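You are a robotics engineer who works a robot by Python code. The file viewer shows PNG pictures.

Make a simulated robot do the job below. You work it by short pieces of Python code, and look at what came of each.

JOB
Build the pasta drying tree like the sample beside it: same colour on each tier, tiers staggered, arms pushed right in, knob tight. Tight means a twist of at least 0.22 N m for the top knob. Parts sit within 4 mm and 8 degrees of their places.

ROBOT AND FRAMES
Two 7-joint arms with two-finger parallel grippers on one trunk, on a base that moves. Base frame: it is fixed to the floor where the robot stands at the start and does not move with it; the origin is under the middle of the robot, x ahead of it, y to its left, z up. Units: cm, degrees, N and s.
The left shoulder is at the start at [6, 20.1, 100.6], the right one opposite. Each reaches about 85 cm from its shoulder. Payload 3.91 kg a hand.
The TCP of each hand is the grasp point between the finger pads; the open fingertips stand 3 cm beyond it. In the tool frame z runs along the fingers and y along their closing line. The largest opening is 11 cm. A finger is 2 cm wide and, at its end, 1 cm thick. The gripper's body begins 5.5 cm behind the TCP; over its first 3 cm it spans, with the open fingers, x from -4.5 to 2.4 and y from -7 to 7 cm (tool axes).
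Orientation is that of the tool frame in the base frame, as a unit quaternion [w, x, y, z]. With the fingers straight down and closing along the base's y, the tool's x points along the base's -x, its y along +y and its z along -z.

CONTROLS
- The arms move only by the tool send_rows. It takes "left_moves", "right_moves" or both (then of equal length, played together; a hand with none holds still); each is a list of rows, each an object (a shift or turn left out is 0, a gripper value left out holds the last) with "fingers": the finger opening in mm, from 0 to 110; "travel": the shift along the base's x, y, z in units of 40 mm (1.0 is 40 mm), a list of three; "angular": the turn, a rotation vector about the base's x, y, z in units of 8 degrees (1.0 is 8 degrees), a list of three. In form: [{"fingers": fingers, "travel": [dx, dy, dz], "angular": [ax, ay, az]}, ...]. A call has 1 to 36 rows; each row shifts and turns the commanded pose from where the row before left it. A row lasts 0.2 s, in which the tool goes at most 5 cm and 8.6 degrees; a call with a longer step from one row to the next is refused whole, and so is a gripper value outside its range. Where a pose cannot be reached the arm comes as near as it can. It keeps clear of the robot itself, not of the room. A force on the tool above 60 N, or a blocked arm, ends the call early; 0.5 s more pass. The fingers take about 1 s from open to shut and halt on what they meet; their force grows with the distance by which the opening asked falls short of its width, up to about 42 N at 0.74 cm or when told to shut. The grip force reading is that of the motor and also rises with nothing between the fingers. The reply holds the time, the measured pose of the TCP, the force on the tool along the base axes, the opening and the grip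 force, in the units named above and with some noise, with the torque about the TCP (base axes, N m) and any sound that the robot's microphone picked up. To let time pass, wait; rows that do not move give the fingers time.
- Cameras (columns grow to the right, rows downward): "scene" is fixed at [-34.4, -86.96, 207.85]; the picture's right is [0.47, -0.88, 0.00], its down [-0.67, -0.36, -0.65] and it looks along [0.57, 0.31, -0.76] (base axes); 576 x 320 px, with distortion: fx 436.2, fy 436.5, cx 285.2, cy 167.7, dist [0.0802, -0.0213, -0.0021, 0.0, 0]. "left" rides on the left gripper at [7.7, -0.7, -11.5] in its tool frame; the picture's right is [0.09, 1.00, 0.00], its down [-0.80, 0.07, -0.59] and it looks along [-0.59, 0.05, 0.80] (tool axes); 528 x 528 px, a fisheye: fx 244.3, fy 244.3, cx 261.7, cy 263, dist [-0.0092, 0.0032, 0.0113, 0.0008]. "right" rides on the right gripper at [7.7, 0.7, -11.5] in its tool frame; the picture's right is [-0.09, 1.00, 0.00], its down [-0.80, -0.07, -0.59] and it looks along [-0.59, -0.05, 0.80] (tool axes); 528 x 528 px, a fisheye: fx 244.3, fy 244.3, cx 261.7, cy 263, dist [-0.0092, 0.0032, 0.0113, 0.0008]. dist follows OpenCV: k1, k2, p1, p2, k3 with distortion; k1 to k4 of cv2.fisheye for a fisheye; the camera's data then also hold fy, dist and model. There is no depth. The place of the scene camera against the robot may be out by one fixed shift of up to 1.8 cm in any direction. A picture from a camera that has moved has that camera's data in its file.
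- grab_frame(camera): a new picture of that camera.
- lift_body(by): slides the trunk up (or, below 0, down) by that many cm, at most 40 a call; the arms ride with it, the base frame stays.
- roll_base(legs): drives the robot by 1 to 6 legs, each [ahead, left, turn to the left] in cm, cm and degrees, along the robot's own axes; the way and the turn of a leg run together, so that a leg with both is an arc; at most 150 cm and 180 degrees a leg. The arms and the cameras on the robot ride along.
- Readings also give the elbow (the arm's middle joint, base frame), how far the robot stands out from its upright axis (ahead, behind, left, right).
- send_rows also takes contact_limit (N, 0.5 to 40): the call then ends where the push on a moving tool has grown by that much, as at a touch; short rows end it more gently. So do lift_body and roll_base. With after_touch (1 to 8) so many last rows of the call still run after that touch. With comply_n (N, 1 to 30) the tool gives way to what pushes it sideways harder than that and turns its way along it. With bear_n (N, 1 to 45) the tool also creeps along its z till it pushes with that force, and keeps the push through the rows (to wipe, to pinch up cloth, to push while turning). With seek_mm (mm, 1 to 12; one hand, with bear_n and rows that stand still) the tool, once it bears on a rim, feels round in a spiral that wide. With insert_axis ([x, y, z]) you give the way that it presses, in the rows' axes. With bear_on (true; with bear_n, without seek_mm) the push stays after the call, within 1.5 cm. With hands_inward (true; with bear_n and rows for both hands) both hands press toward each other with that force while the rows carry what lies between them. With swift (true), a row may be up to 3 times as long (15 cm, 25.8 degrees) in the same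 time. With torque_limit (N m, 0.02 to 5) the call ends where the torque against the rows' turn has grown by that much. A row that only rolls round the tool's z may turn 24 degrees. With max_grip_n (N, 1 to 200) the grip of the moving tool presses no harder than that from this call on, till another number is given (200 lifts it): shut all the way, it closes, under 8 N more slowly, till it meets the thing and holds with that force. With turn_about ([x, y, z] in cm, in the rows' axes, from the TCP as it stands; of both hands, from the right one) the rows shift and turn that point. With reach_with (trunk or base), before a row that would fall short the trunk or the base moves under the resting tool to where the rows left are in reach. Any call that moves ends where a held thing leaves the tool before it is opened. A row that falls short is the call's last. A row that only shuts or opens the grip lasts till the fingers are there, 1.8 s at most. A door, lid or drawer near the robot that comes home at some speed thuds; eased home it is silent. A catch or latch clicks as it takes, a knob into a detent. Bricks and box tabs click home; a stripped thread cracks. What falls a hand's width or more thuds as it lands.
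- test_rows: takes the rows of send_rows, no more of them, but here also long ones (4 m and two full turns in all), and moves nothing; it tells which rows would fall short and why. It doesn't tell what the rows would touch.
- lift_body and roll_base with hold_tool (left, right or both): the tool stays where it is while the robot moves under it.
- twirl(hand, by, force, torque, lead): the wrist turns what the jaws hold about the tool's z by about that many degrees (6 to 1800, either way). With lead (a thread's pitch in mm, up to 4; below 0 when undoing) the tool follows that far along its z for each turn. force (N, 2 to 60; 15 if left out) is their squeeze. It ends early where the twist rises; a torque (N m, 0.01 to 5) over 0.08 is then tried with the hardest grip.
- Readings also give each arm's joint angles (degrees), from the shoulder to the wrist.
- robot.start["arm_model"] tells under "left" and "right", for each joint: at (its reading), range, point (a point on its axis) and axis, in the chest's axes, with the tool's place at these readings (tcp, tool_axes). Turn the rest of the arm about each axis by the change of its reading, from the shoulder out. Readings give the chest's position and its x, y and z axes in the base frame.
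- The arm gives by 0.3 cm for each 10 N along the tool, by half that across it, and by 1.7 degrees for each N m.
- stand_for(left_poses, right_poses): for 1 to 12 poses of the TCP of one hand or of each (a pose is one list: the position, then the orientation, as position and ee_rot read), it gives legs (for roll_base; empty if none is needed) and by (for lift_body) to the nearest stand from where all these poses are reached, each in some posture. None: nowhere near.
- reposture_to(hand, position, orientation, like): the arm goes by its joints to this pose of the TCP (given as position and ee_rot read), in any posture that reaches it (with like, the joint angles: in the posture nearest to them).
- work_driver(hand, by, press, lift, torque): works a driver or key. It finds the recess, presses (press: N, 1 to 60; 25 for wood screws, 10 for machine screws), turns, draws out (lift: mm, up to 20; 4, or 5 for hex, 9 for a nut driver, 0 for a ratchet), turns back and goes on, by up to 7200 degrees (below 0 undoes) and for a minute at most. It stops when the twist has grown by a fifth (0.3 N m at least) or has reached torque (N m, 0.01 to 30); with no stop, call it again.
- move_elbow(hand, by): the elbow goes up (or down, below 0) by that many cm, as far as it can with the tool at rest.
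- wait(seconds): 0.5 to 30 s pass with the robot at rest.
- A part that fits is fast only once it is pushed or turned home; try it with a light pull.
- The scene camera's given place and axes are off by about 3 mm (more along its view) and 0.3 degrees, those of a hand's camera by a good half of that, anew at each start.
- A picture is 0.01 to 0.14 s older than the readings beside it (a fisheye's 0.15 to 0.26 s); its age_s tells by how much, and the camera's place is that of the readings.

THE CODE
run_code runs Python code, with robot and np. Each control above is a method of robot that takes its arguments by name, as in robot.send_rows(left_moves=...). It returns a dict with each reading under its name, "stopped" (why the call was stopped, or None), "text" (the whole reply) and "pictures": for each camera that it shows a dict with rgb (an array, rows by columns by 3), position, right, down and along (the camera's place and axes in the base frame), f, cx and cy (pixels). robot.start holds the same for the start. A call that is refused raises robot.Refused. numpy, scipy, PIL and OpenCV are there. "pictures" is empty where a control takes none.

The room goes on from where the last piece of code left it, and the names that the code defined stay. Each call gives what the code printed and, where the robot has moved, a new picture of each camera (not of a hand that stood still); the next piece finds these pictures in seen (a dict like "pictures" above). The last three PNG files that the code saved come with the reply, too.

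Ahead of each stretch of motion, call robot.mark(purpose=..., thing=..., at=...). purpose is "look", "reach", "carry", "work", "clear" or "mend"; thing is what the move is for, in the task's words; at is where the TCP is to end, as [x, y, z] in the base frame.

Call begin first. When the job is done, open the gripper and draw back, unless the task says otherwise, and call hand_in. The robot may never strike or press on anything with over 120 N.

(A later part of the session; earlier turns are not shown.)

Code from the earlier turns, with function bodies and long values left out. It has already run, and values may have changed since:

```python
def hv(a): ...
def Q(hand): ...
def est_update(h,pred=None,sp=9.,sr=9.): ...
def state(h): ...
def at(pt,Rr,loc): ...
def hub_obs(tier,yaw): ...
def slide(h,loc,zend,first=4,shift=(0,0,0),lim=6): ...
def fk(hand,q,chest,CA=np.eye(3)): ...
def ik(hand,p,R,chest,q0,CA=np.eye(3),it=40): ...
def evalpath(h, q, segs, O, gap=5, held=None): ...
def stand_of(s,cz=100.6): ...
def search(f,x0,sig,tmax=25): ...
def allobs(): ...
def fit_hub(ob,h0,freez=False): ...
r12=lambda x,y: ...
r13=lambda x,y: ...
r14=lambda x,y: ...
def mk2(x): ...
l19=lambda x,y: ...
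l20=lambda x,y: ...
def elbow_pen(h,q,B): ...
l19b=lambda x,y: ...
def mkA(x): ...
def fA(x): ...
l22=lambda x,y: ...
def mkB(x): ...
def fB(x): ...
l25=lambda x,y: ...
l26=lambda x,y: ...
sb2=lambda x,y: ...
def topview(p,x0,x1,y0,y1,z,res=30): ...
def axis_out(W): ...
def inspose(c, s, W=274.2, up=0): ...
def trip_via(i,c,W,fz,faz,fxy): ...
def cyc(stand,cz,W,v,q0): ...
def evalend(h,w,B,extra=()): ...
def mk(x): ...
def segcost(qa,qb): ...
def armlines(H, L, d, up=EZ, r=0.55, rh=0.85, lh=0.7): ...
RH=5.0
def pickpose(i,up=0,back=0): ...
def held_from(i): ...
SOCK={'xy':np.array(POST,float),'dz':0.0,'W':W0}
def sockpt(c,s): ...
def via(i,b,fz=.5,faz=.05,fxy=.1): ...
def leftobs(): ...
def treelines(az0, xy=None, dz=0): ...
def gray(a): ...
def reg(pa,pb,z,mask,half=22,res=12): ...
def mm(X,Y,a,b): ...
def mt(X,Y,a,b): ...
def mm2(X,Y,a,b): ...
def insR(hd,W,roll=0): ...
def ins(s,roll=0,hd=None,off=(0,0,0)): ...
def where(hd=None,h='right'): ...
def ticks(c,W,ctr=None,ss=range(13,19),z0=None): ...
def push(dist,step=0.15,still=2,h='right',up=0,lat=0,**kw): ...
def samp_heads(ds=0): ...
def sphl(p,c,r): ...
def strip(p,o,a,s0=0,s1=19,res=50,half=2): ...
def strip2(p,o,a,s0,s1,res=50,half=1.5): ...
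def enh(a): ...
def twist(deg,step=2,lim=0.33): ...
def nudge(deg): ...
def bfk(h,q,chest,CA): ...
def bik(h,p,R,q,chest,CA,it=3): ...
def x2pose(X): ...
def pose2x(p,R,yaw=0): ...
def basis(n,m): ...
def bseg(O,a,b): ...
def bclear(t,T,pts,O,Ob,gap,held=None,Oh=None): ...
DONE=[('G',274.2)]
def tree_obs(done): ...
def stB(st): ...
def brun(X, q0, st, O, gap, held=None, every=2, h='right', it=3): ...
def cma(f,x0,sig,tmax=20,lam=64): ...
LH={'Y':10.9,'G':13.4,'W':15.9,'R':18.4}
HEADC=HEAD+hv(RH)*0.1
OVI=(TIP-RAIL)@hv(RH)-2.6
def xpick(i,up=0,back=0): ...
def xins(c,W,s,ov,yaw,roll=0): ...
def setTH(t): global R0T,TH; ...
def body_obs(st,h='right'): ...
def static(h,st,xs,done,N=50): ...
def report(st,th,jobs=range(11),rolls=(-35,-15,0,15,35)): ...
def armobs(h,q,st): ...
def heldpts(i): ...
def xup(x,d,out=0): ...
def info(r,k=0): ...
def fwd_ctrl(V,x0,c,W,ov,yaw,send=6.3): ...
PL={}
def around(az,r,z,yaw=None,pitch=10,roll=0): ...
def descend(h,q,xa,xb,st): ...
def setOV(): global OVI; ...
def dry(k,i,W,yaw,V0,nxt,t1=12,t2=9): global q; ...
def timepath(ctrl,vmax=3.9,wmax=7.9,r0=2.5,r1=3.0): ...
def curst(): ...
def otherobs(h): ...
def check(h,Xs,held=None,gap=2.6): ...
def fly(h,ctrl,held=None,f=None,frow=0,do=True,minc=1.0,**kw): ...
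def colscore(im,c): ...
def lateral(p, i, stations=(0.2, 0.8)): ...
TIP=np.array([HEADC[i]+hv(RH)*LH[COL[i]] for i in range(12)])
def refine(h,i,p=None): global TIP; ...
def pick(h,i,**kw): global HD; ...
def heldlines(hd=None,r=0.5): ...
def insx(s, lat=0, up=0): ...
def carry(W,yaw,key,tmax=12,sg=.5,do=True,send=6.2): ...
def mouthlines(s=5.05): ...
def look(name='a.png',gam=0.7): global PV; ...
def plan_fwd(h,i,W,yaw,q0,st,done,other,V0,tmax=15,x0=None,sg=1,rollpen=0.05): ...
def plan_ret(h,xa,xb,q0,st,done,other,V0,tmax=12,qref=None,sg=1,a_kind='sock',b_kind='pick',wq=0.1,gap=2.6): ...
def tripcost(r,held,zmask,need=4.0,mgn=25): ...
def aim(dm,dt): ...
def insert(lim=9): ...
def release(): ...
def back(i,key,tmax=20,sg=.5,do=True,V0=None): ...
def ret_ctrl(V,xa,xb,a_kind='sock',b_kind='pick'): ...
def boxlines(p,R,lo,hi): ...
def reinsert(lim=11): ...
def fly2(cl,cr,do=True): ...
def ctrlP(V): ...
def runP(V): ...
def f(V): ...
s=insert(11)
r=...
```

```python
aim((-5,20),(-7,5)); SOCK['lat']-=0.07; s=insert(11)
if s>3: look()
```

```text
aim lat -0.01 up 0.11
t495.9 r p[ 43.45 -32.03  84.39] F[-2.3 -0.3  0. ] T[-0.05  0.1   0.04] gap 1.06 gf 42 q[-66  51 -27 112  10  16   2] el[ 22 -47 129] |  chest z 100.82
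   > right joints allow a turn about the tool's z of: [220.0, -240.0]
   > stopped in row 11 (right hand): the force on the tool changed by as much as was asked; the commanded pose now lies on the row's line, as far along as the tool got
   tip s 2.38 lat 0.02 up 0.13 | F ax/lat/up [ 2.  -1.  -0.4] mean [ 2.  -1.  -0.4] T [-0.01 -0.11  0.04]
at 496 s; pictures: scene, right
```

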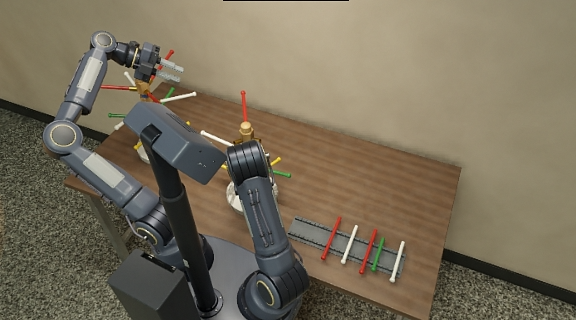

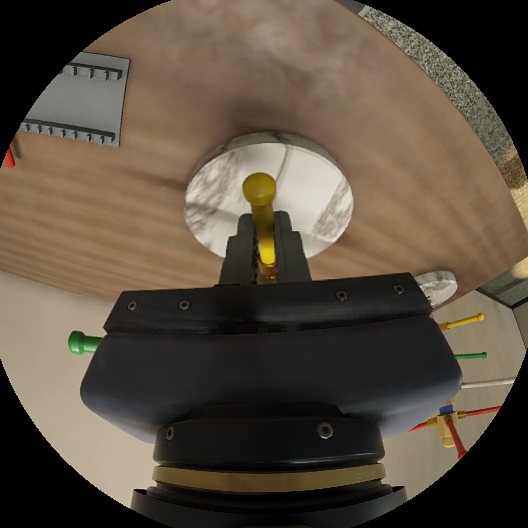

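```python
release(); est_update('right'); r=back(9,'R5',30,.6)
```

```text
t496.8 r p[ 43.64 -32.11  84.31] F[ 0.2 -0.3  0.4] T[ 0.   -0.01  0.03] gap 2.63 gf 0 q[-66  51 -28 112  10  16   2] el[ 22 -47 129] |  chest z 100.82
   > left_mean force: [0.49, 0.29, 0.09]
   > right_mean force: [-1.91, -0.83, 0.56]
   > right joints allow a turn about the tool's z of: [220.0, -240.0]
 R r g67 c25 rows 16 len 62 ang 42 mg 25(j4) jump 11 e 0.00 cl {'body': 2.2, 'fing': 1.6} q [47, 31, 12, 121, -2, -5, -47]
   [ 49. -41. 101.  27.  -9.  10.  53. -60.  83.  19.   0.   2.]
  sim rows 16 len 62 ang 42 mg 25(j4) jump 11 e 0.00 cl {'body': 2.2, 'fing': -1.0} q [47, 31, 12, 121, -2, -5, -47] minC [-1.0, -0.8, 1.0, 3.8, 3.8, 4.2, 4.3, 4.4, 3.8, 5.2, 8.3, 10.6, 12.5, 15.3, 18.6, 22.1, 23.7, 24.9, 25.6, 25.8]
t501.0 r p[ 47.41 -79.24  78.19] F[-0.3 -0.4 -0.5] T[ 0.01 -0.02 -0.03] gap 2.63 gf 0 q[ 46  30  11 122  -5  -5 -44] el[ 24 -83 124] |  chest z 100.71
   > right joints allow a turn about the tool's z of: [340.0, -210.0]
   err [0.04 0.07 0.16] [0.04 0.16 0.03]
  lateral [0.15 0.14 0.14] [np.float64(1.07), np.float64(1.04), np.float64(1.08)]
at 501 s; pictures: scene, right, a.png
```

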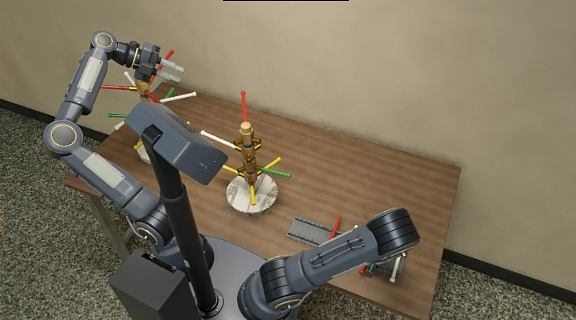

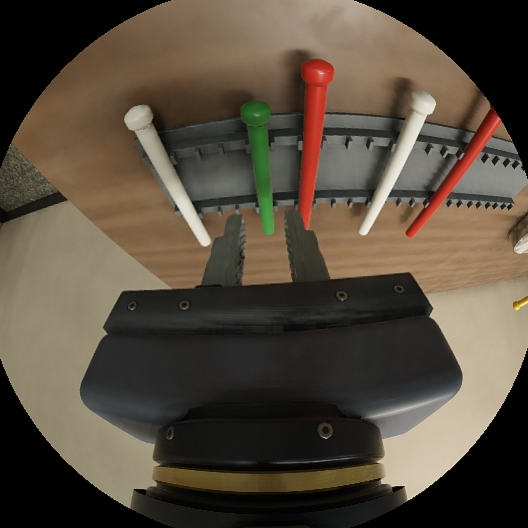

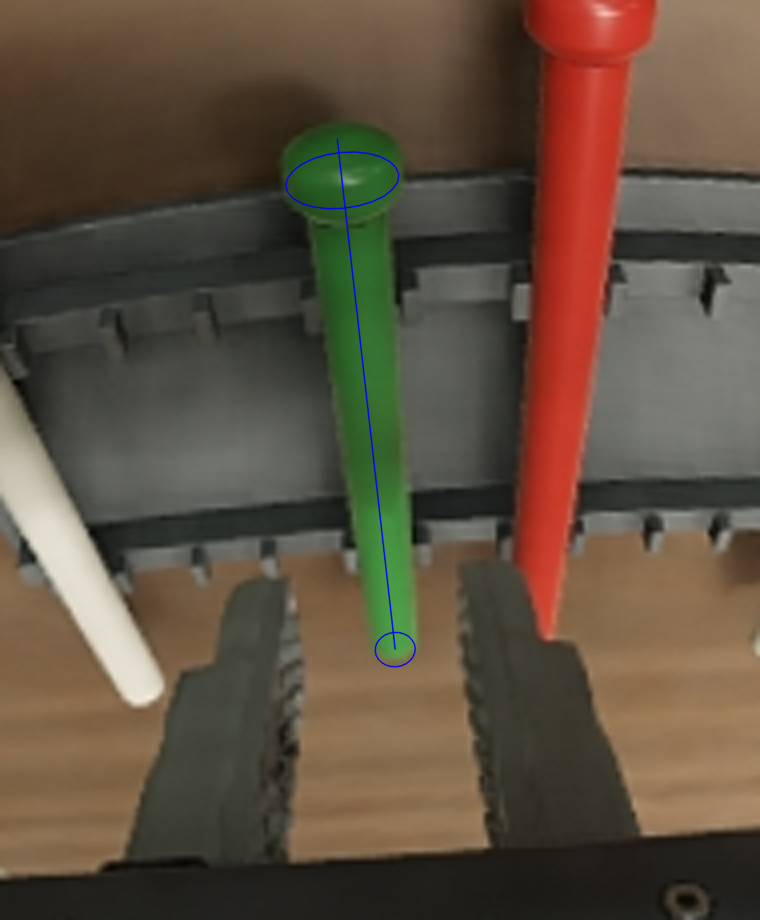

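```python
r=pick('right',9)
if r is not None and 0.9<r['right_finger_gap']<1.2:
    r=carry(154.2,-25.8,'F6',40,.7)
```

```text
t502.2 r p[ 48.06 -79.23  74.07] F[-0.1 -0.1 -0.3] T[0.01 0.   0.04] gap 2.63 gf 0 q[ 46  38  10 119  -6 -10 -44] el[ 26 -85 120] |  chest z 100.71
   > right joints allow a turn about the tool's z of: [340.0, -250.0]
   err [ 0.2  -0.08  0.08] [-0.04  0.15 -0.05]
t503.0 r p[ 47.88 -79.22  73.94] F[ 0.3  0.4 -0.6] T[0.02 0.01 0.03] gap 1.03 gf 42 q[ 46  38  10 119  -6 -11 -44] el[ 26 -85 120] |  chest z 100.71
   > left_mean force: [-0.01, 0.17, 0.03]
   > right_mean force: [-0.12, 0.17, 0.27]
   > right joints allow a turn about the tool's z of: [340.0, -250.0]
[-6.01  0.    5.75] [-6.07  0.    5.81]
 F r G 154.2 g77 c24 roll -0 rows 18 len 69 ang 72 mg 28(j4) jump 11 e 0.00 cl {'body': 2.5, 'cam': 3.1, 'held': 2.1} q [-84, 62, -30, 80, -2, 60, 88]
   [ 46. -54.  83.  10.  27.  25.  33. -26.  95. -29.  34.  -5.  -0.]
  sim rows 18 len 69 ang 72 mg 28(j4) jump 11 e 0.00 cl {'body': 3.9, 'cam': 3.1, 'held': 0.3} q [-84, 62, -31, 80, -2, 60, 87] minC [26.7, 26.5, 25.9, 24.6, 23.4, 20.4, 17.2, 14.1, 11.1, 8.5, 6.8, 6.6, 6.9, 6.2, 5.1, 4.2, 3.9, 4.4, 3.1, 2.4, 0.9, 0.3]
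t507.7 r p[ 38.96 -20.71  92.05] F[-0.2  0.3 -0.4] T[-0.03  0.01  0.  ] gap 1.03 gf 43 q[-85  63 -34  80   1  60  86] el[ 14 -39 125] |  chest z 100.74
   > right joints allow a turn about the tool's z of: [60.0, -290.0]
   err [-0.05 -0.02 -0.14] [-0.38 -0.1  -0.05]
   tip s 6.21 lat 0.06 up 0.01 | F ax/lat/up [ 0.2 -0.2 -0.4] mean [ 0.2 -0.1  0.2] T [ 0.03  0.   -0.01]
   model px (x14): mouth [286. 420.] tip [269. 360.] cm per 14x-px 0.0068
at 508 s; pictures: scene, right, a.png
```

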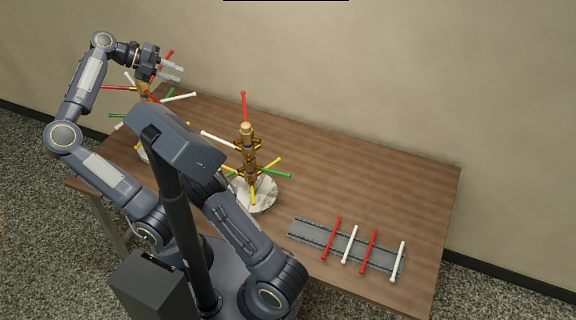

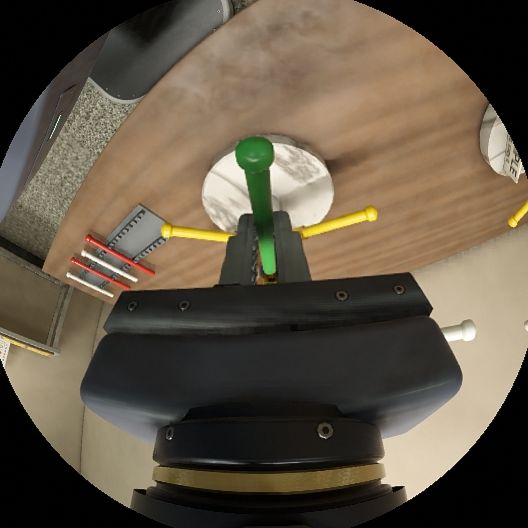

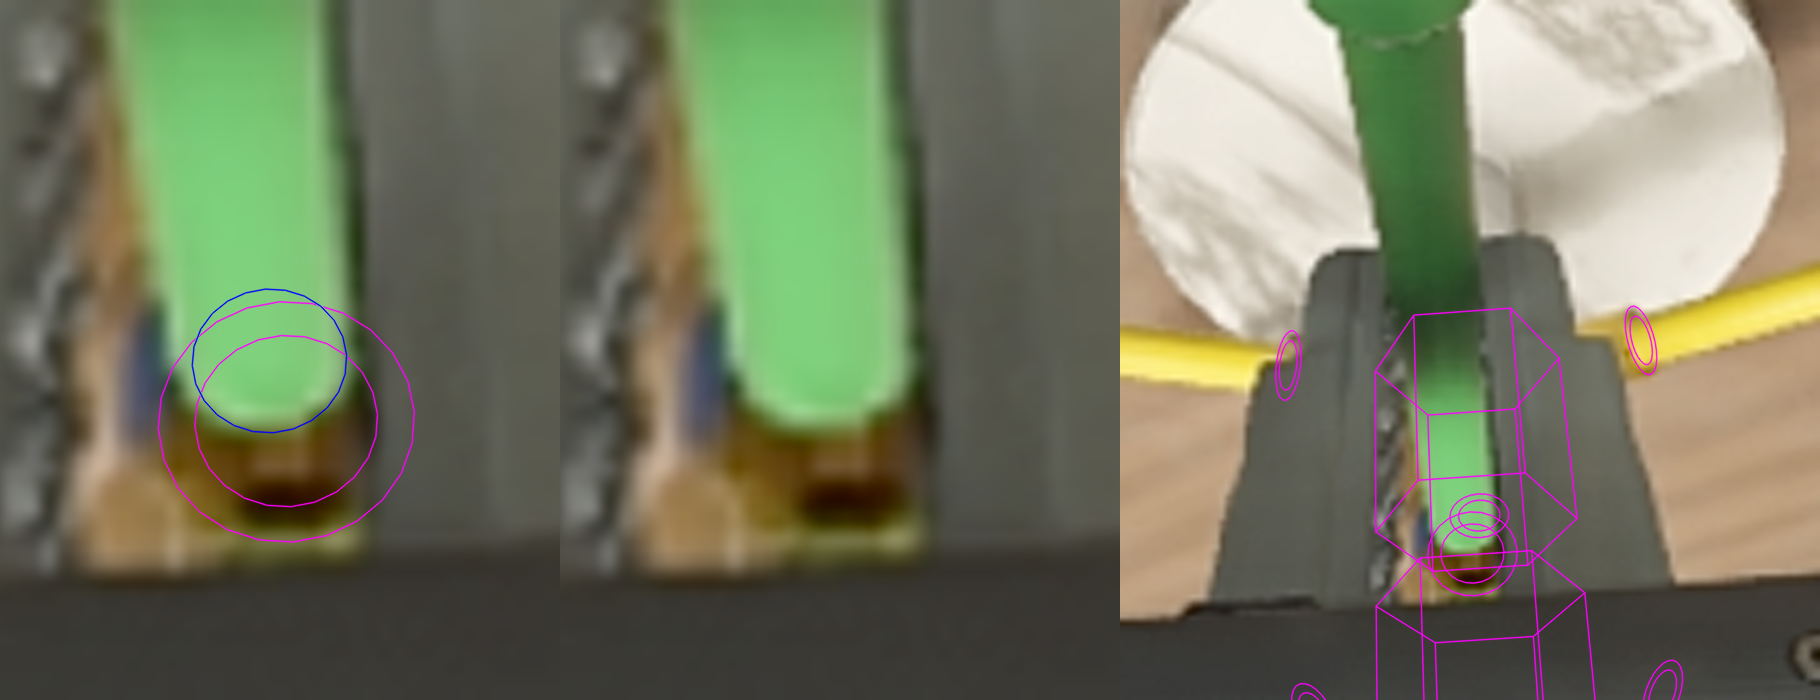

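```python
aim((0,15),(-6,0)); s=insert(11)
if s>3: look()
```

```text
aim lat -0.03 up 0.11
t510.7 r p[ 42.57 -22.35  91.48] F[-3.9 -1.2  1.8] T[-0.11  0.02 -0.16] gap 1.03 gf 42 q[-81  64 -34  79   0  58  83] el[ 17 -39 125] |  chest z 100.74
   > right joints allow a turn about the tool's z of: [110.0, -290.0]
   > stopped in row 11 (right hand): the force on the tool changed by as much as was asked; the commanded pose now lies on the row's line, as far along as the tool got
   tip s 2.26 lat -0.04 up 0.07 | F ax/lat/up [3.3 2.8 1.3] mean [3.3 2.8 1.3] T [ 0.08  0.03 -0.18]
at 511 s; pictures: scene, right
```

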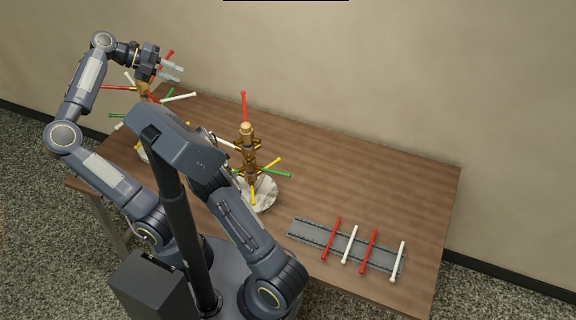

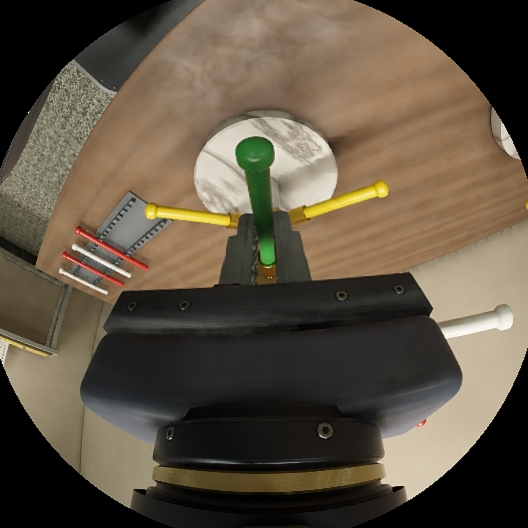

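```python
release(); est_update('right'); r=back(6,'R6',40,.7)
```

```text
t511.8 r p[ 42.53 -22.3   91.35] F[0.8 0.2 0.1] T[-0.02  0.02 -0.02] gap 2.63 gf 0 q[-81  64 -34  79   0  59  83] el[ 17 -39 125] |  chest z 100.73
   > left_mean force: [0.06, 0.19, 0.14]
   > right_mean force: [-0.89, -0.32, 0.34]
   > right joints allow a turn about the tool's z of: [110.0, -290.0]
 R r g63 c30 rows 17 len 65 ang 35 mg 20(j4) jump 10 e 0.00 cl {'body': 2.1, 'fing': 1.5} q [-12, 41, -38, 131, -39, -25, 19]
   [ 40. -34. 107.  -2.   6.  -1.  52. -55.  85.  -7.  10.  -0.]
  sim rows 17 len 65 ang 35 mg 20(j4) jump 10 e 0.00 cl {'body': 2.1, 'fing': -1.0} q [-12, 41, -38, 131, -39, -24, 19] minC [-1.0, -0.7, 0.8, 3.3, 4.3, 4.1, 5.3, 5.3, 5.6, 6.3, 5.4, 4.0, 5.1, 6.4, 7.1, 9.4, 12.5, 16.0, 17.9, 18.4, 18.6]
t516.2 r p[ 47.64 -69.07  77.85] F[0.3 0.7 0. ] T[0.03 0.01 0.01] gap 2.63 gf 0 q[ -9  39 -35 130 -39 -23  17] el[ 33 -68 127] |  chest z 100.78
   > right joints allow a turn about the tool's z of: [330.0, -260.0]
   err [ 0.19 -0.02 -0.12] [0.59 0.17 0.97]
  lateral [0.02 0.02 0.03] [np.float64(1.15), np.float64(1.14), np.float64(1.15)]
at 516 s; pictures: scene, right, a.png
```

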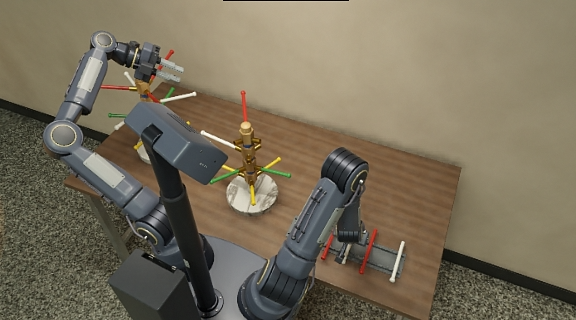

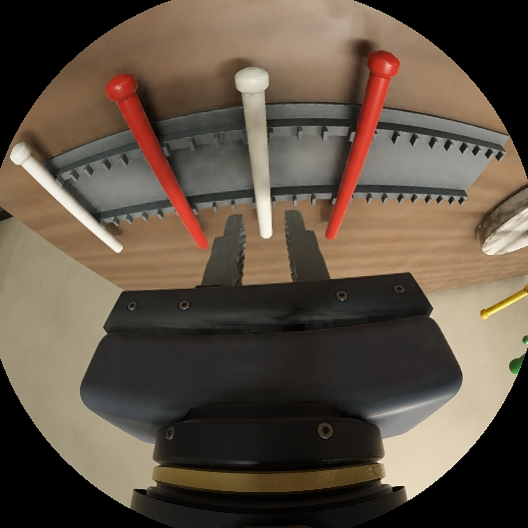

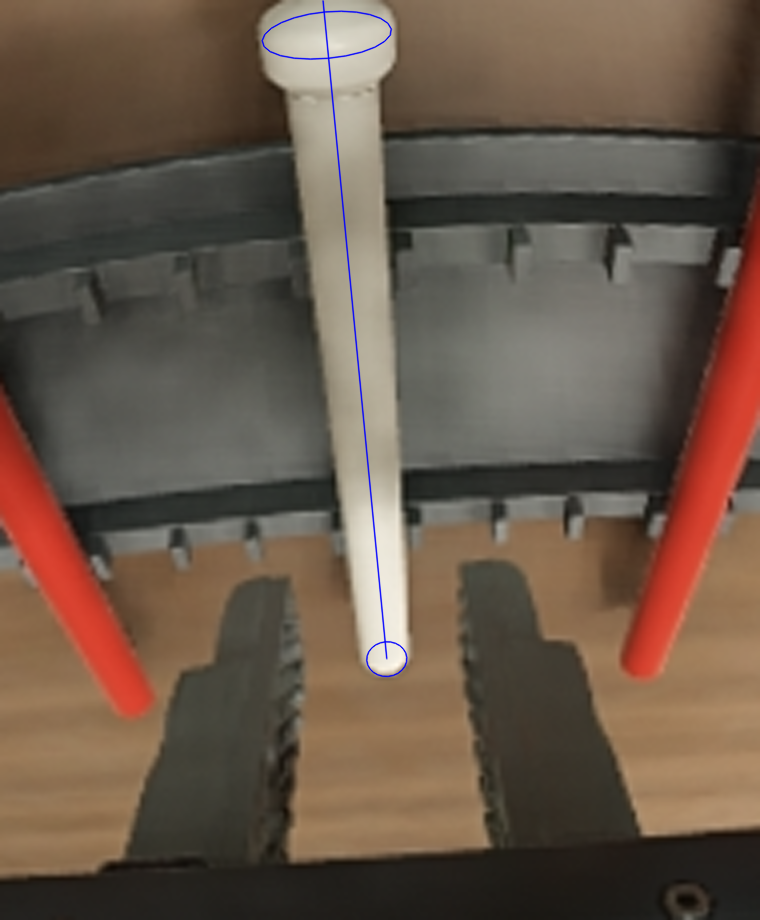

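```python
r=pick('right',6)
if r is not None and 0.9<r['right_finger_gap']<1.2:
    r=carry(334.2,154.2,'F7',40,.6)
```

```text
t517.7 r p[ 47.81 -68.97  74.23] F[ 0.1 -0.8 -0.2] T[ 0.03 -0.03  0.01] gap 2.63 gf 0 q[ -9  49 -36 128 -33 -31  15] el[ 37 -66 123] |  chest z 100.78
   > right joints allow a turn about the tool's z of: [320.0, -260.0]
   err [-0.13  0.    0.24] [-0.23 -0.13  0.05]
t518.4 r p[ 47.76 -68.95  74.23] F[-0.1 -0.2  0.2] T[0.   0.04 0.01] gap 1.02 gf 42 q[ -9  49 -36 129 -33 -31  15] el[ 37 -66 123] |  chest z 100.78
   > left_mean force: [-0.12, 0.12, -0.12]
   > right_mean force: [-0.07, 0.05, 0.28]
   > right joints allow a turn about the tool's z of: [320.0, -260.0]
[-6.21  0.    6.12] [-6.2   0.    5.88]
 F r W 334.2 g72 c29 roll -19 rows 21 len 52 ang 154 mg 22(j4) jump 10 e 0.00 cl {'held': 2.5} q [-10, 69, 47, 38, -33, 90, -122]
   [ 60. -57.  82.  37.   8. -14.  64. -47.  90.  62.   7. -16.  69. -39.  95.  85.  14. -16. -19.]
  sim rows 21 len 52 ang 154 mg 22(j4) jump 10 e 0.00 cl {'held': 0.5} q [-10, 69, 47, 38, -34, 90, -122] minC [19.3, 19.2, 18.8, 17.1, 14.0, 11.1, 8.5, 6.2, 4.5, 4.1, 4.7, 5.9, 7.2, 8.3, 8.7, 8.9, 9.1, 7.9, 6.6, 5.4, 4.3, 3.1, 2.0, 1.1, 0.5]
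t523.7 r p[ 63.62 -33.4   99.33] F[ 0.6 -0.2  0. ] T[0.01 0.05 0.03] gap 1.05 gf 42 q[ -11   68   45   37  -31   90 -123] el[ 43 -61 115] |  chest z 100.85
   > right joints allow a turn about the tool's z of: [310.0, -50.0]
   err [-0.03  0.1  -0.02] [-0.26  0.35 -0.03]
   tip s 6.13 lat 0.05 up 0.12 | F ax/lat/up [ 0.6  0.1 -0.1] mean [-0.   0.   0.3] T [-0.01  0.05  0.03]
   model px (x14): mouth [290. 421.] tip [270. 377.] cm per 14x-px 0.0069
at 524 s; pictures: scene, right, a.png
```

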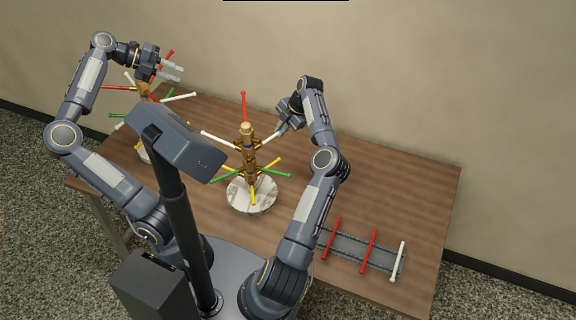

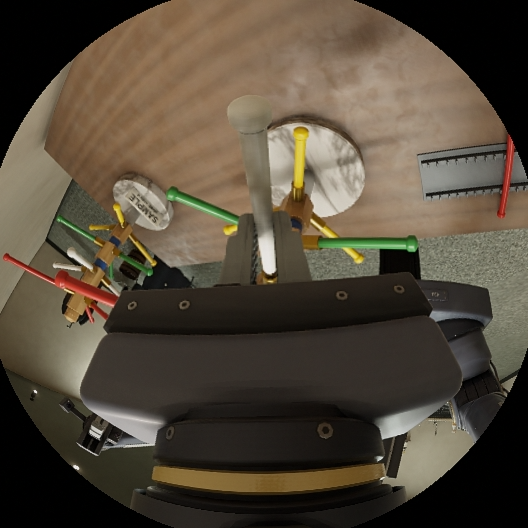

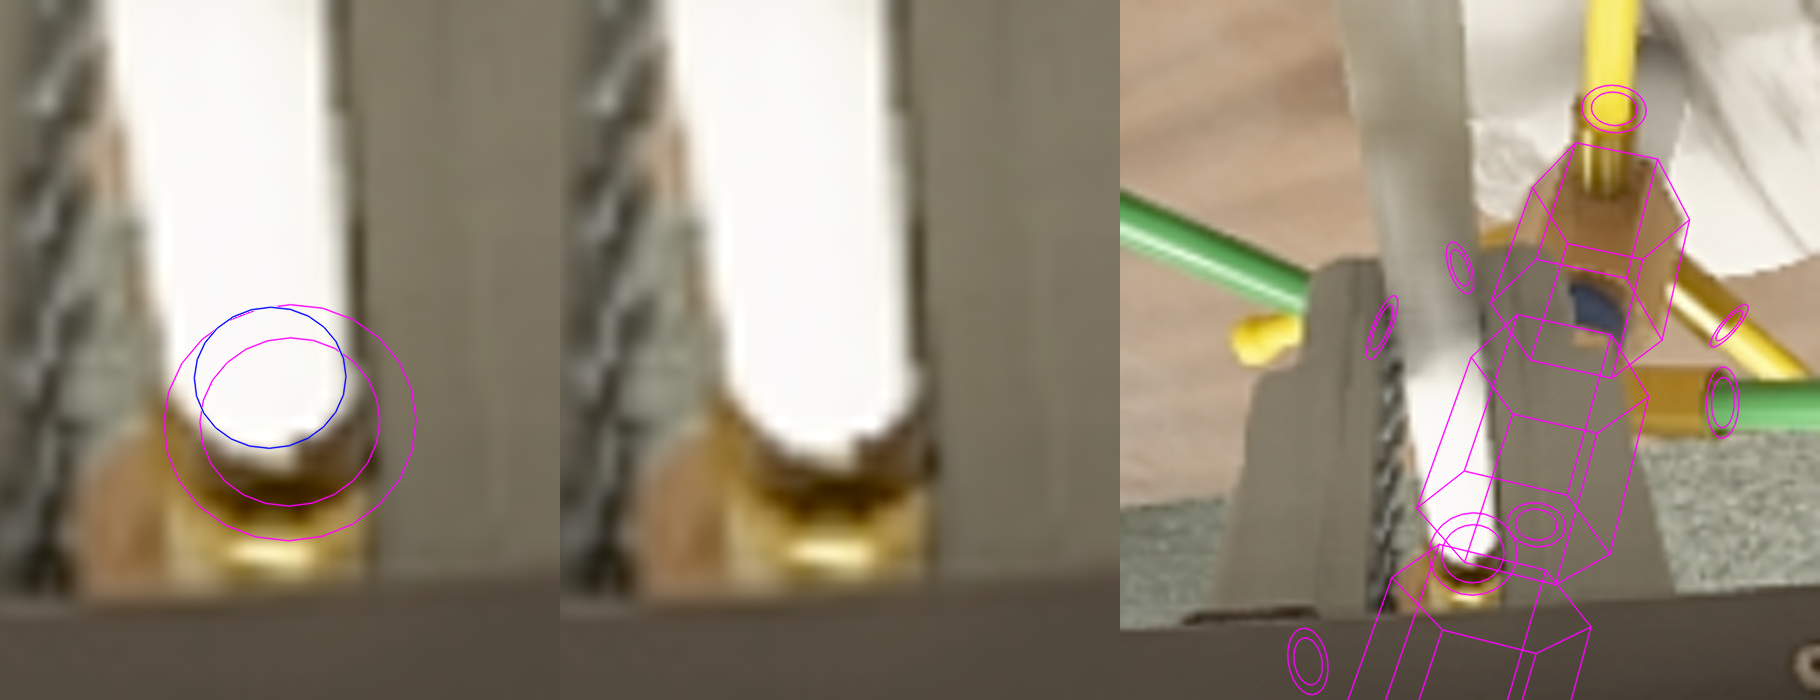

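```python
aim((-15,13),(-6,3)); s=insert(11)
if s>3: look()
```

```text
aim lat 0.04 up 0.09
t526.9 r p[ 60.21 -31.86  98.59] F[ 2.2 -2.4  1.8] T[0.02 0.12 0.09] gap 1.05 gf 43 q[  -8   65   47   51  -32   82 -116] el[ 42 -63 116] |  chest z 100.8
   > right joints allow a turn about the tool's z of: [310.0, -60.0]
   > stopped in row 11 (right hand): the force on the tool changed by as much as was asked; the commanded pose now lies on the row's line, as far along as the tool got
   tip s 2.28 lat 0.04 up 0.09 | F ax/lat/up [ 3.3 -1.2  1.2] mean [ 3.3 -1.2  1.2] T [-0.02  0.12  0.09]
at 527 s; pictures: scene, right
```

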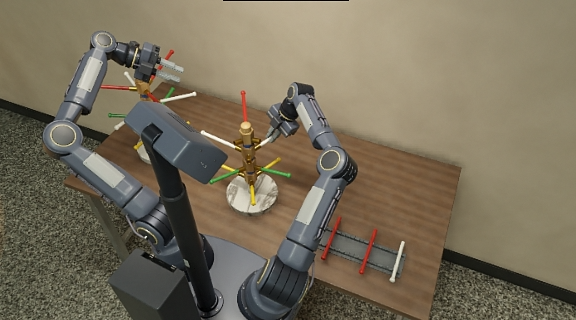

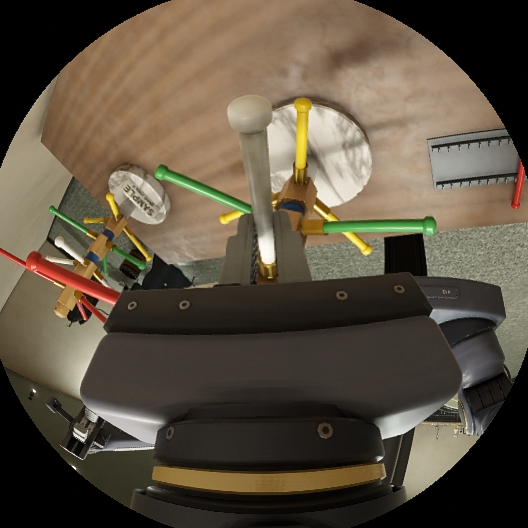

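```python
release(); est_update('right'); r=back(11,'R7',40,.6)
```

```text
t527.8 r p[ 60.21 -31.68  98.5 ] F[ 0.3  0.1 -0.3] T[-0.01  0.02  0.  ] gap 2.53 gf 0 q[  -9   65   47   51  -32   83 -117] el[ 42 -62 116] |  chest z 100.8
   > left_mean force: [0.15, 0.13, 0.07]
   > right_mean force: [0.67, -0.88, 0.7]
   > right joints allow a turn about the tool's z of: [310.0, -60.0]
 R r g64 c30 rows 22 len 78 ang 152 mg 28(j6) jump 6 e 0.00 cl {'fing': 2.1} q [57, 34, 18, 110, 2, 5, -57]
   [ 55. -53. 116. 103.   1. -13.  57. -62. 100.  73.  -2.  -7.  55. -74.  90.  39.  -2.  -1.]
  sim rows 22 len 77 ang 152 mg 28(j6) jump 6 e 0.00 cl {'fing': -1.0} q [57, 34, 18, 110, 1, 5, -57] minC [-1.0, -1.0, 1.1, 4.2, 7.2, 10.0, 12.8, 15.8, 18.6, 20.8, 21.1, 20.7, 20.1, 19.9, 20.6, 22.0, 24.1, 25.8, 27.1, 27.2, 27.4, 27.7, 27.7, 27.7, 27.7]
t533.1 r p[ 48.73 -85.98  77.96] F[ 0.4 -0.4 -0.4] T[ 0.03 -0.01  0.01] gap 2.53 gf 0 q[ 58  33  18 111   3   5 -58] el[ 22 -86 122] |  chest z 100.66
   > right joints allow a turn about the tool's z of: [300.0, -190.0]
   err [-0.19 -0.08 -0.01] [0.09 0.13 0.12]
  lateral [0.09 0.07 0.07] [np.float64(1.19), np.float64(1.16), np.float64(1.16)]
at 533 s; pictures: scene, right, a.png
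```

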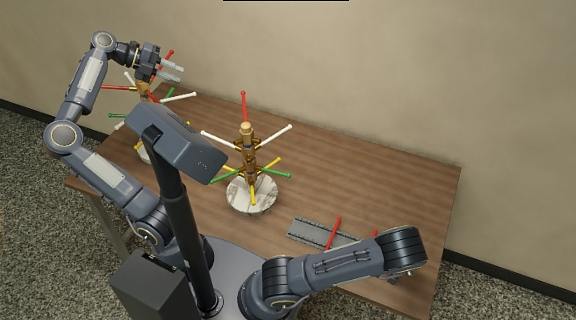

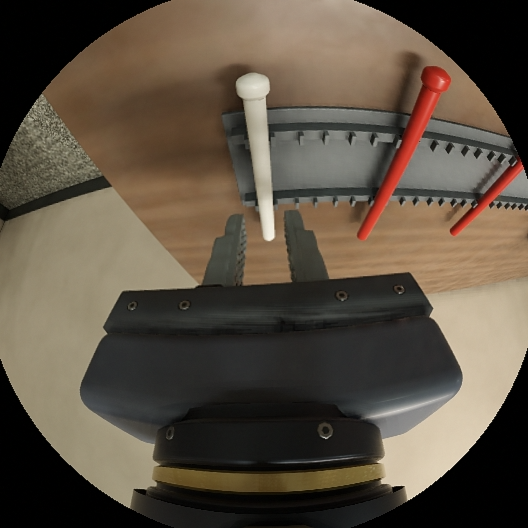

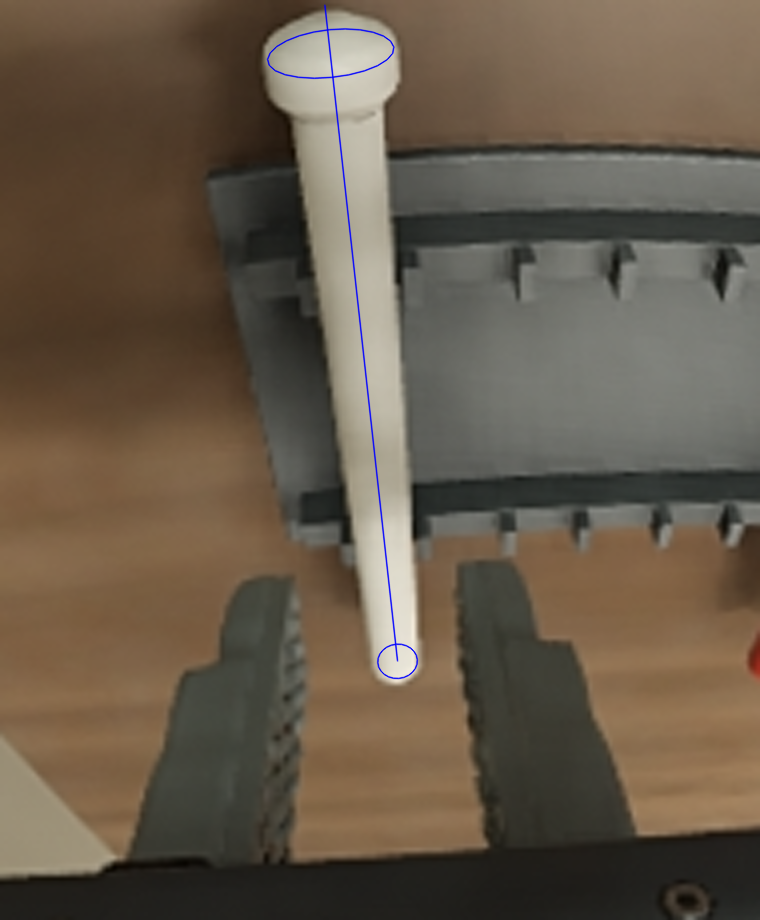

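```python
HEADC[11]+=hv(RH)*0.15; TIP[11]=HEADC[11]+hv(RH)*LH['W']; OVI[11]+=0.15
r=pick('right',11)
if r is not None and 0.9<r['right_finger_gap']<1.2:
    r=carry(214.2,34.2,'F8',30,.6)
```

```text
t534.6 r p[ 49.49 -85.92  74.19] F[ 0.7 -0.5  0.1] T[ 0.05 -0.02 -0.02] gap 2.53 gf 0 q[ 57  40  17 108   2   1 -59] el[ 23 -88 119] |  chest z 100.66
   > right joints allow a turn about the tool's z of: [360.0, -280.0]
   err [ 0.1  -0.11  0.11] [ 0.11  0.15 -0.35]
t535.4 r p[ 49.47 -85.94  74.17] F[0.4 1.3 0. ] T[ 0.02 -0.02  0.07] gap 1.02 gf 42 q[ 57  40  17 109   2   0 -59] el[ 24 -88 119] |  chest z 100.66
   > left_mean force: [0.12, -0.06, 0.11]
   > right_mean force: [-0.08, 0.27, 0.03]
   > right joints allow a turn about the tool's z of: [360.0, -280.0]
[-6.23  0.    6.01] [-6.32  0.    5.95]
 F r W 214.2 g69 c18 roll 16 rows 16 len 60 ang 36 mg 25(j4) jump 9 e 0.00 cl {'held': 2.6} q [-28, 22, 18, 114, -17, 38, 27]
   [ 47. -67.  83.  33.  11.  16.  42. -49.  89.  34.  13.  16.  16.]
  sim rows 16 len 60 ang 36 mg 25(j4) jump 9 e 0.00 cl {'held': 0.3} q [-28, 22, 18, 113, -17, 38, 27] minC [27.7, 27.7, 27.7, 27.7, 27.3, 26.5, 24.6, 21.7, 18.9, 16.1, 12.5, 9.1, 6.1, 4.1, 4.0, 4.8, 4.9, 2.4, 0.9, 0.3]
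t539.6 r p[ 40.01 -35.02  99.51] F[-0.1  0.  -0.2] T[-0.02  0.    0.  ] gap 1.02 gf 42 q[-28  22  19 114 -17  38  27] el[ 22 -67 132] |  chest z 100.7
   > right joints allow a turn about the tool's z of: [200.0, -240.0]
   err [-0.09  0.04  0.22] [ 0.05 -0.02  0.  ]
   tip s 6.28 lat -0.08 up 0.28 | F ax/lat/up [ 0.  -0.1 -0.2] mean [-0.1 -0.3  0. ] T [ 0.02 -0.01 -0.  ]
   model px (x14): mouth [283. 423.] tip [299. 390.] cm per 14x-px 0.0069
at 540 s; pictures: scene, right, a.png
```

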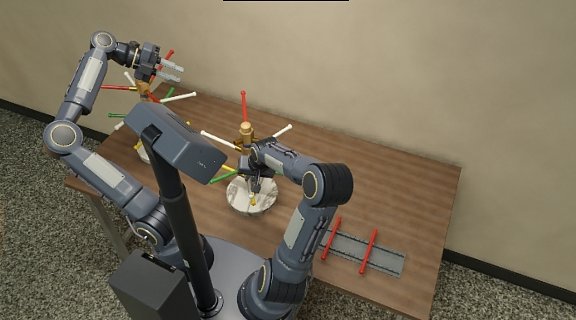

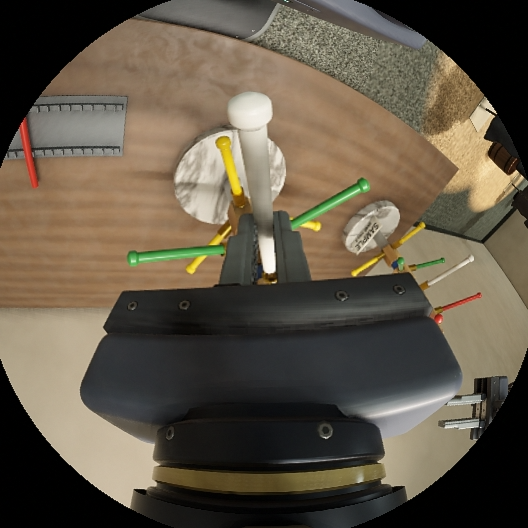

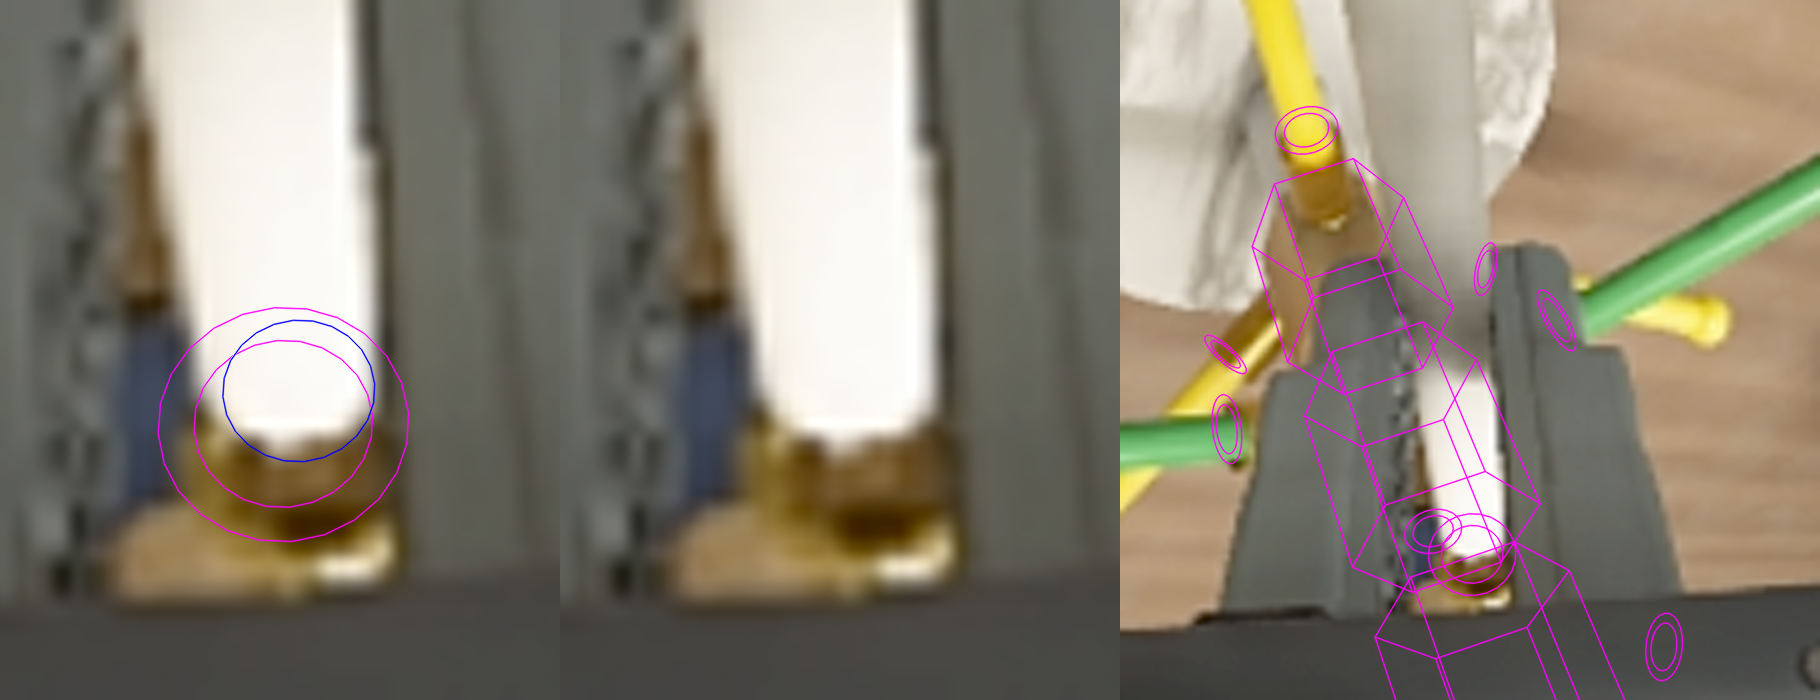

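```python
aim((18,33),(-9,-14)); s=insert(11)
if s>3: look()
```

```text
aim lat -0.06 up 0.39
t542.5 r p[ 43.25 -32.93  98.66] F[-3.1 -2.1  1.7] T[ 0.02 -0.01  0.06] gap 1.02 gf 42 q[-28  28  17 107 -19  39  26] el[ 26 -65 131] |  chest z 100.7
   > right joints allow a turn about the tool's z of: [200.0, -230.0]
   > stopped in row 11 (right hand): the force on the tool changed by as much as was asked; the commanded pose now lies on the row's line, as far along as the tool got
   tip s 2.25 lat 0.00 up 0.21 | F ax/lat/up [ 4. -0.  1.] mean [ 4. -0.  1.] T [-0.    0.02  0.06]
at 543 s; pictures: scene, right
```

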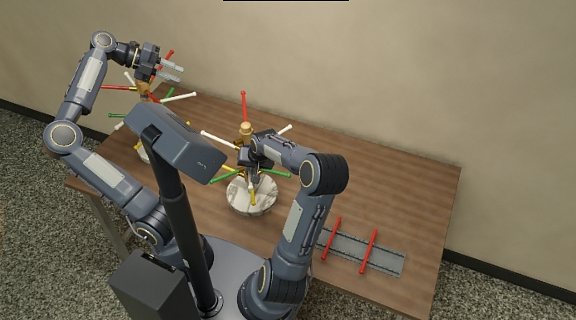

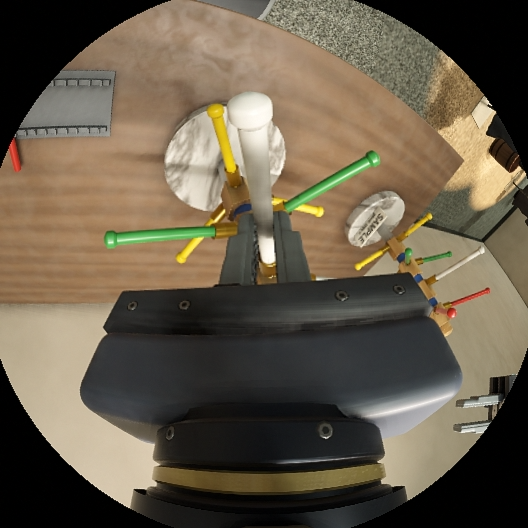

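```python
release(); est_update('right'); r=back(8,'R8',30,.6)
setTH(35); q_=descend('right',Q('right'),pose2x(*state('right'),RH),xpick(8),curst())
V,qi=plan_fwd('right',8,154.2,-25.8,q_,curst(),DONE,otherobs('right'),PL['F9'],25,None,.8); print(V.round()); PL['F9b']=V; setTH(30)
```

```text
t543.4 r p[ 43.47 -32.76  98.63] F[-0.1  0.  -0.6] T[0. 0. 0.] gap 2.64 gf 0 q[-28  28  17 107 -19  39  26] el[ 26 -65 131] |  chest z 100.7
   > left_mean force: [0.15, 0.07, -0.2]
   > right_mean force: [-1.38, -0.78, 0.69]
   > right joints allow a turn about the tool's z of: [200.0, -230.0]
 R r g47 c21 rows 16 len 61 ang 34 mg 25(j4) jump 6 e 0.00 cl {'fing': 1.8} q [27, 32, -5, 124, -23, -11, -16]
   [ 51. -49. 109.  16.   1.   8.  50. -61.  89.  16.   5.   6.]
  sim rows 16 len 61 ang 34 mg 25(j4) jump 7 e 0.00 cl {'fing': -1.0} q [27, 32, -5, 124, -23, -11, -16] minC [-1.0, -0.8, 1.0, 3.9, 6.5, 8.4, 11.2, 13.5, 12.5, 11.9, 12.1, 13.2, 15.3, 16.4, 18.1, 20.5, 22.1, 23.0, 23.5, 23.7]
t547.6 r p[ 47.95 -75.76  78.21] F[ 0.1  0.8 -0.5] T[ 0.01  0.02 -0.01] gap 2.64 gf 0 q[ 26  31  -6 125 -22 -11 -17] el[ 27 -79 125] |  chest z 100.71
   > right joints allow a turn about the tool's z of: [340.0, -260.0]
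   err [-0.18 -0.    0.18] [-0.27 -0.02 -0.22]
  lateral [-0.06 -0.09 -0.12] [np.float64(1.14), np.float64(1.07), np.float64(1.04)]
  D rows 1 len 4 ang 5 mg 27(j4) jump 6 e 0.00 cl {} q [31, 41, -5, 123, -25, -24, -18]
 F r R 154.2 g99 c25 roll 0 rows 20 len 75 ang 51 mg 25(j4) jump 11 e 0.00 cl {'held': 2.3} q [-75, 51, -8, 66, -26, 84, 98]
[ 51. -51.  97.   8.  23.  16.  30. -23. 110. -23.  13.  -1.   0.]
at 548 s; pictures: scene, right, a.png
```

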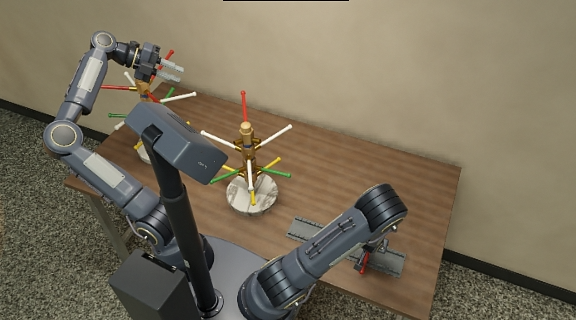

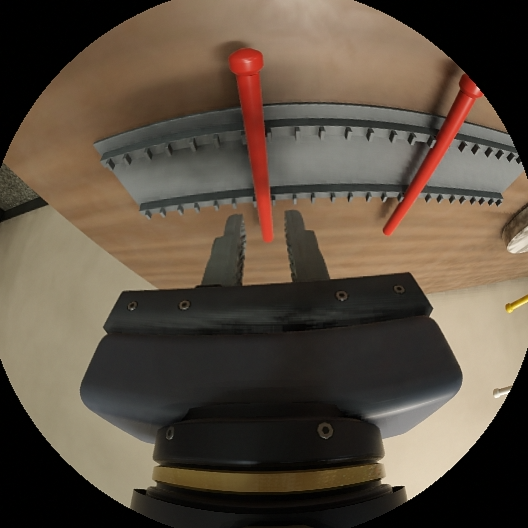

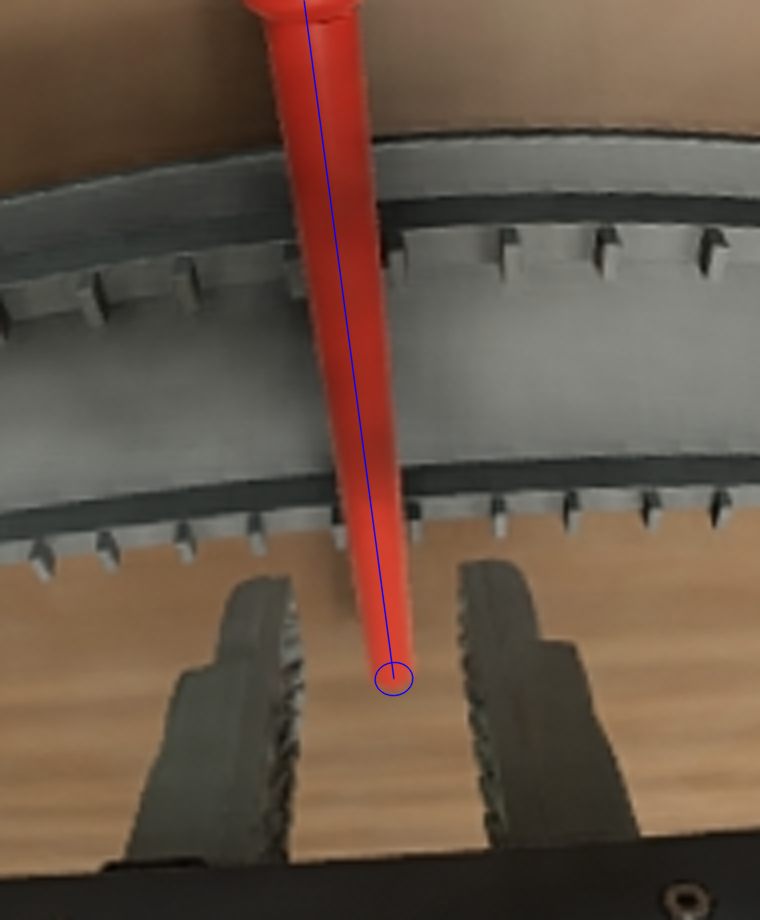

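```python
setTH(35); r=pick('right',8)
if r is not None and 0.9<r['right_finger_gap']<1.2:
    r=carry(154.2,-25.8,'F9b',25,.4)
```

```text
t548.8 r p[ 48.59 -76.    73.84] F[0.4 0.7 0.2] T[ 0.02 -0.02  0.05] gap 2.64 gf 0 q[ 32  41  -4 123 -26 -24 -18] el[ 30 -81 121] |  chest z 100.71
   > right joints allow a turn about the tool's z of: [340.0, -250.0]
   err [ 0.16 -0.21 -0.06] [ 0.19  0.05 -0.21]
t549.6 r p[ 48.55 -75.7   73.98] F[0.4 3.4 0.2] T[0.06 0.02 0.05] gap 1.01 gf 42 q[ 32  40  -4 123 -26 -23 -18] el[ 30 -81 121] |  chest z 100.71
   > left_mean force: [0.26, 0.05, -0.24]
   > right_mean force: [-0.01, 1.59, -0.02]
   > right joints allow a turn about the tool's z of: [340.0, -250.0]
[-6.83  0.    7.07] [-6.9   0.    7.13]
 F r R 154.2 g73 c25 roll 0 rows 20 len 75 ang 50 mg 25(j4) jump 11 e 0.00 cl {'held': 2.3} q [-75, 51, -7, 66, -26, 85, 98]
   [ 50. -51.  97.   8.  22.  16.  30. -24. 109. -23.  13.  -1.   0.]
  sim rows 20 len 75 ang 50 mg 25(j4) jump 11 e 0.00 cl {'fing': 3.9, 'held': 0.3} q [-74, 51, -7, 66, -26, 85, 98] minC [24.7, 24.6, 24.0, 22.9, 21.7, 19.3, 17.1, 15.4, 14.1, 11.6, 9.4, 7.3, 5.6, 5.2, 5.0, 3.9, 4.0, 5.0, 5.6, 5.0, 4.1, 2.5, 0.9, 0.3]
t554.7 r p[ 37.4  -19.98 106.21] F[ 0.  -0.1 -0.5] T[-0.01 -0.02  0.02] gap 1.01 gf 42 q[-75  51  -8  66 -26  85  98] el[ 19 -46 129] |  chest z 100.73
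   > right joints allow a turn about the tool's z of: [80.0, -290.0]
   err [-0.19  0.09 -0.07] [-0.13  0.02  0.12]
   tip s 6.37 lat -0.01 up 0.01 | F ax/lat/up [-0.1  0.1 -0.5] mean [ 0.7 -1.4 -0.1] T [0.   0.02 0.02]
   model px (x14): mouth [293. 429.] tip [287. 378.] cm per 14x-px 0.0073
at 555 s; pictures: scene, right, a.png
```

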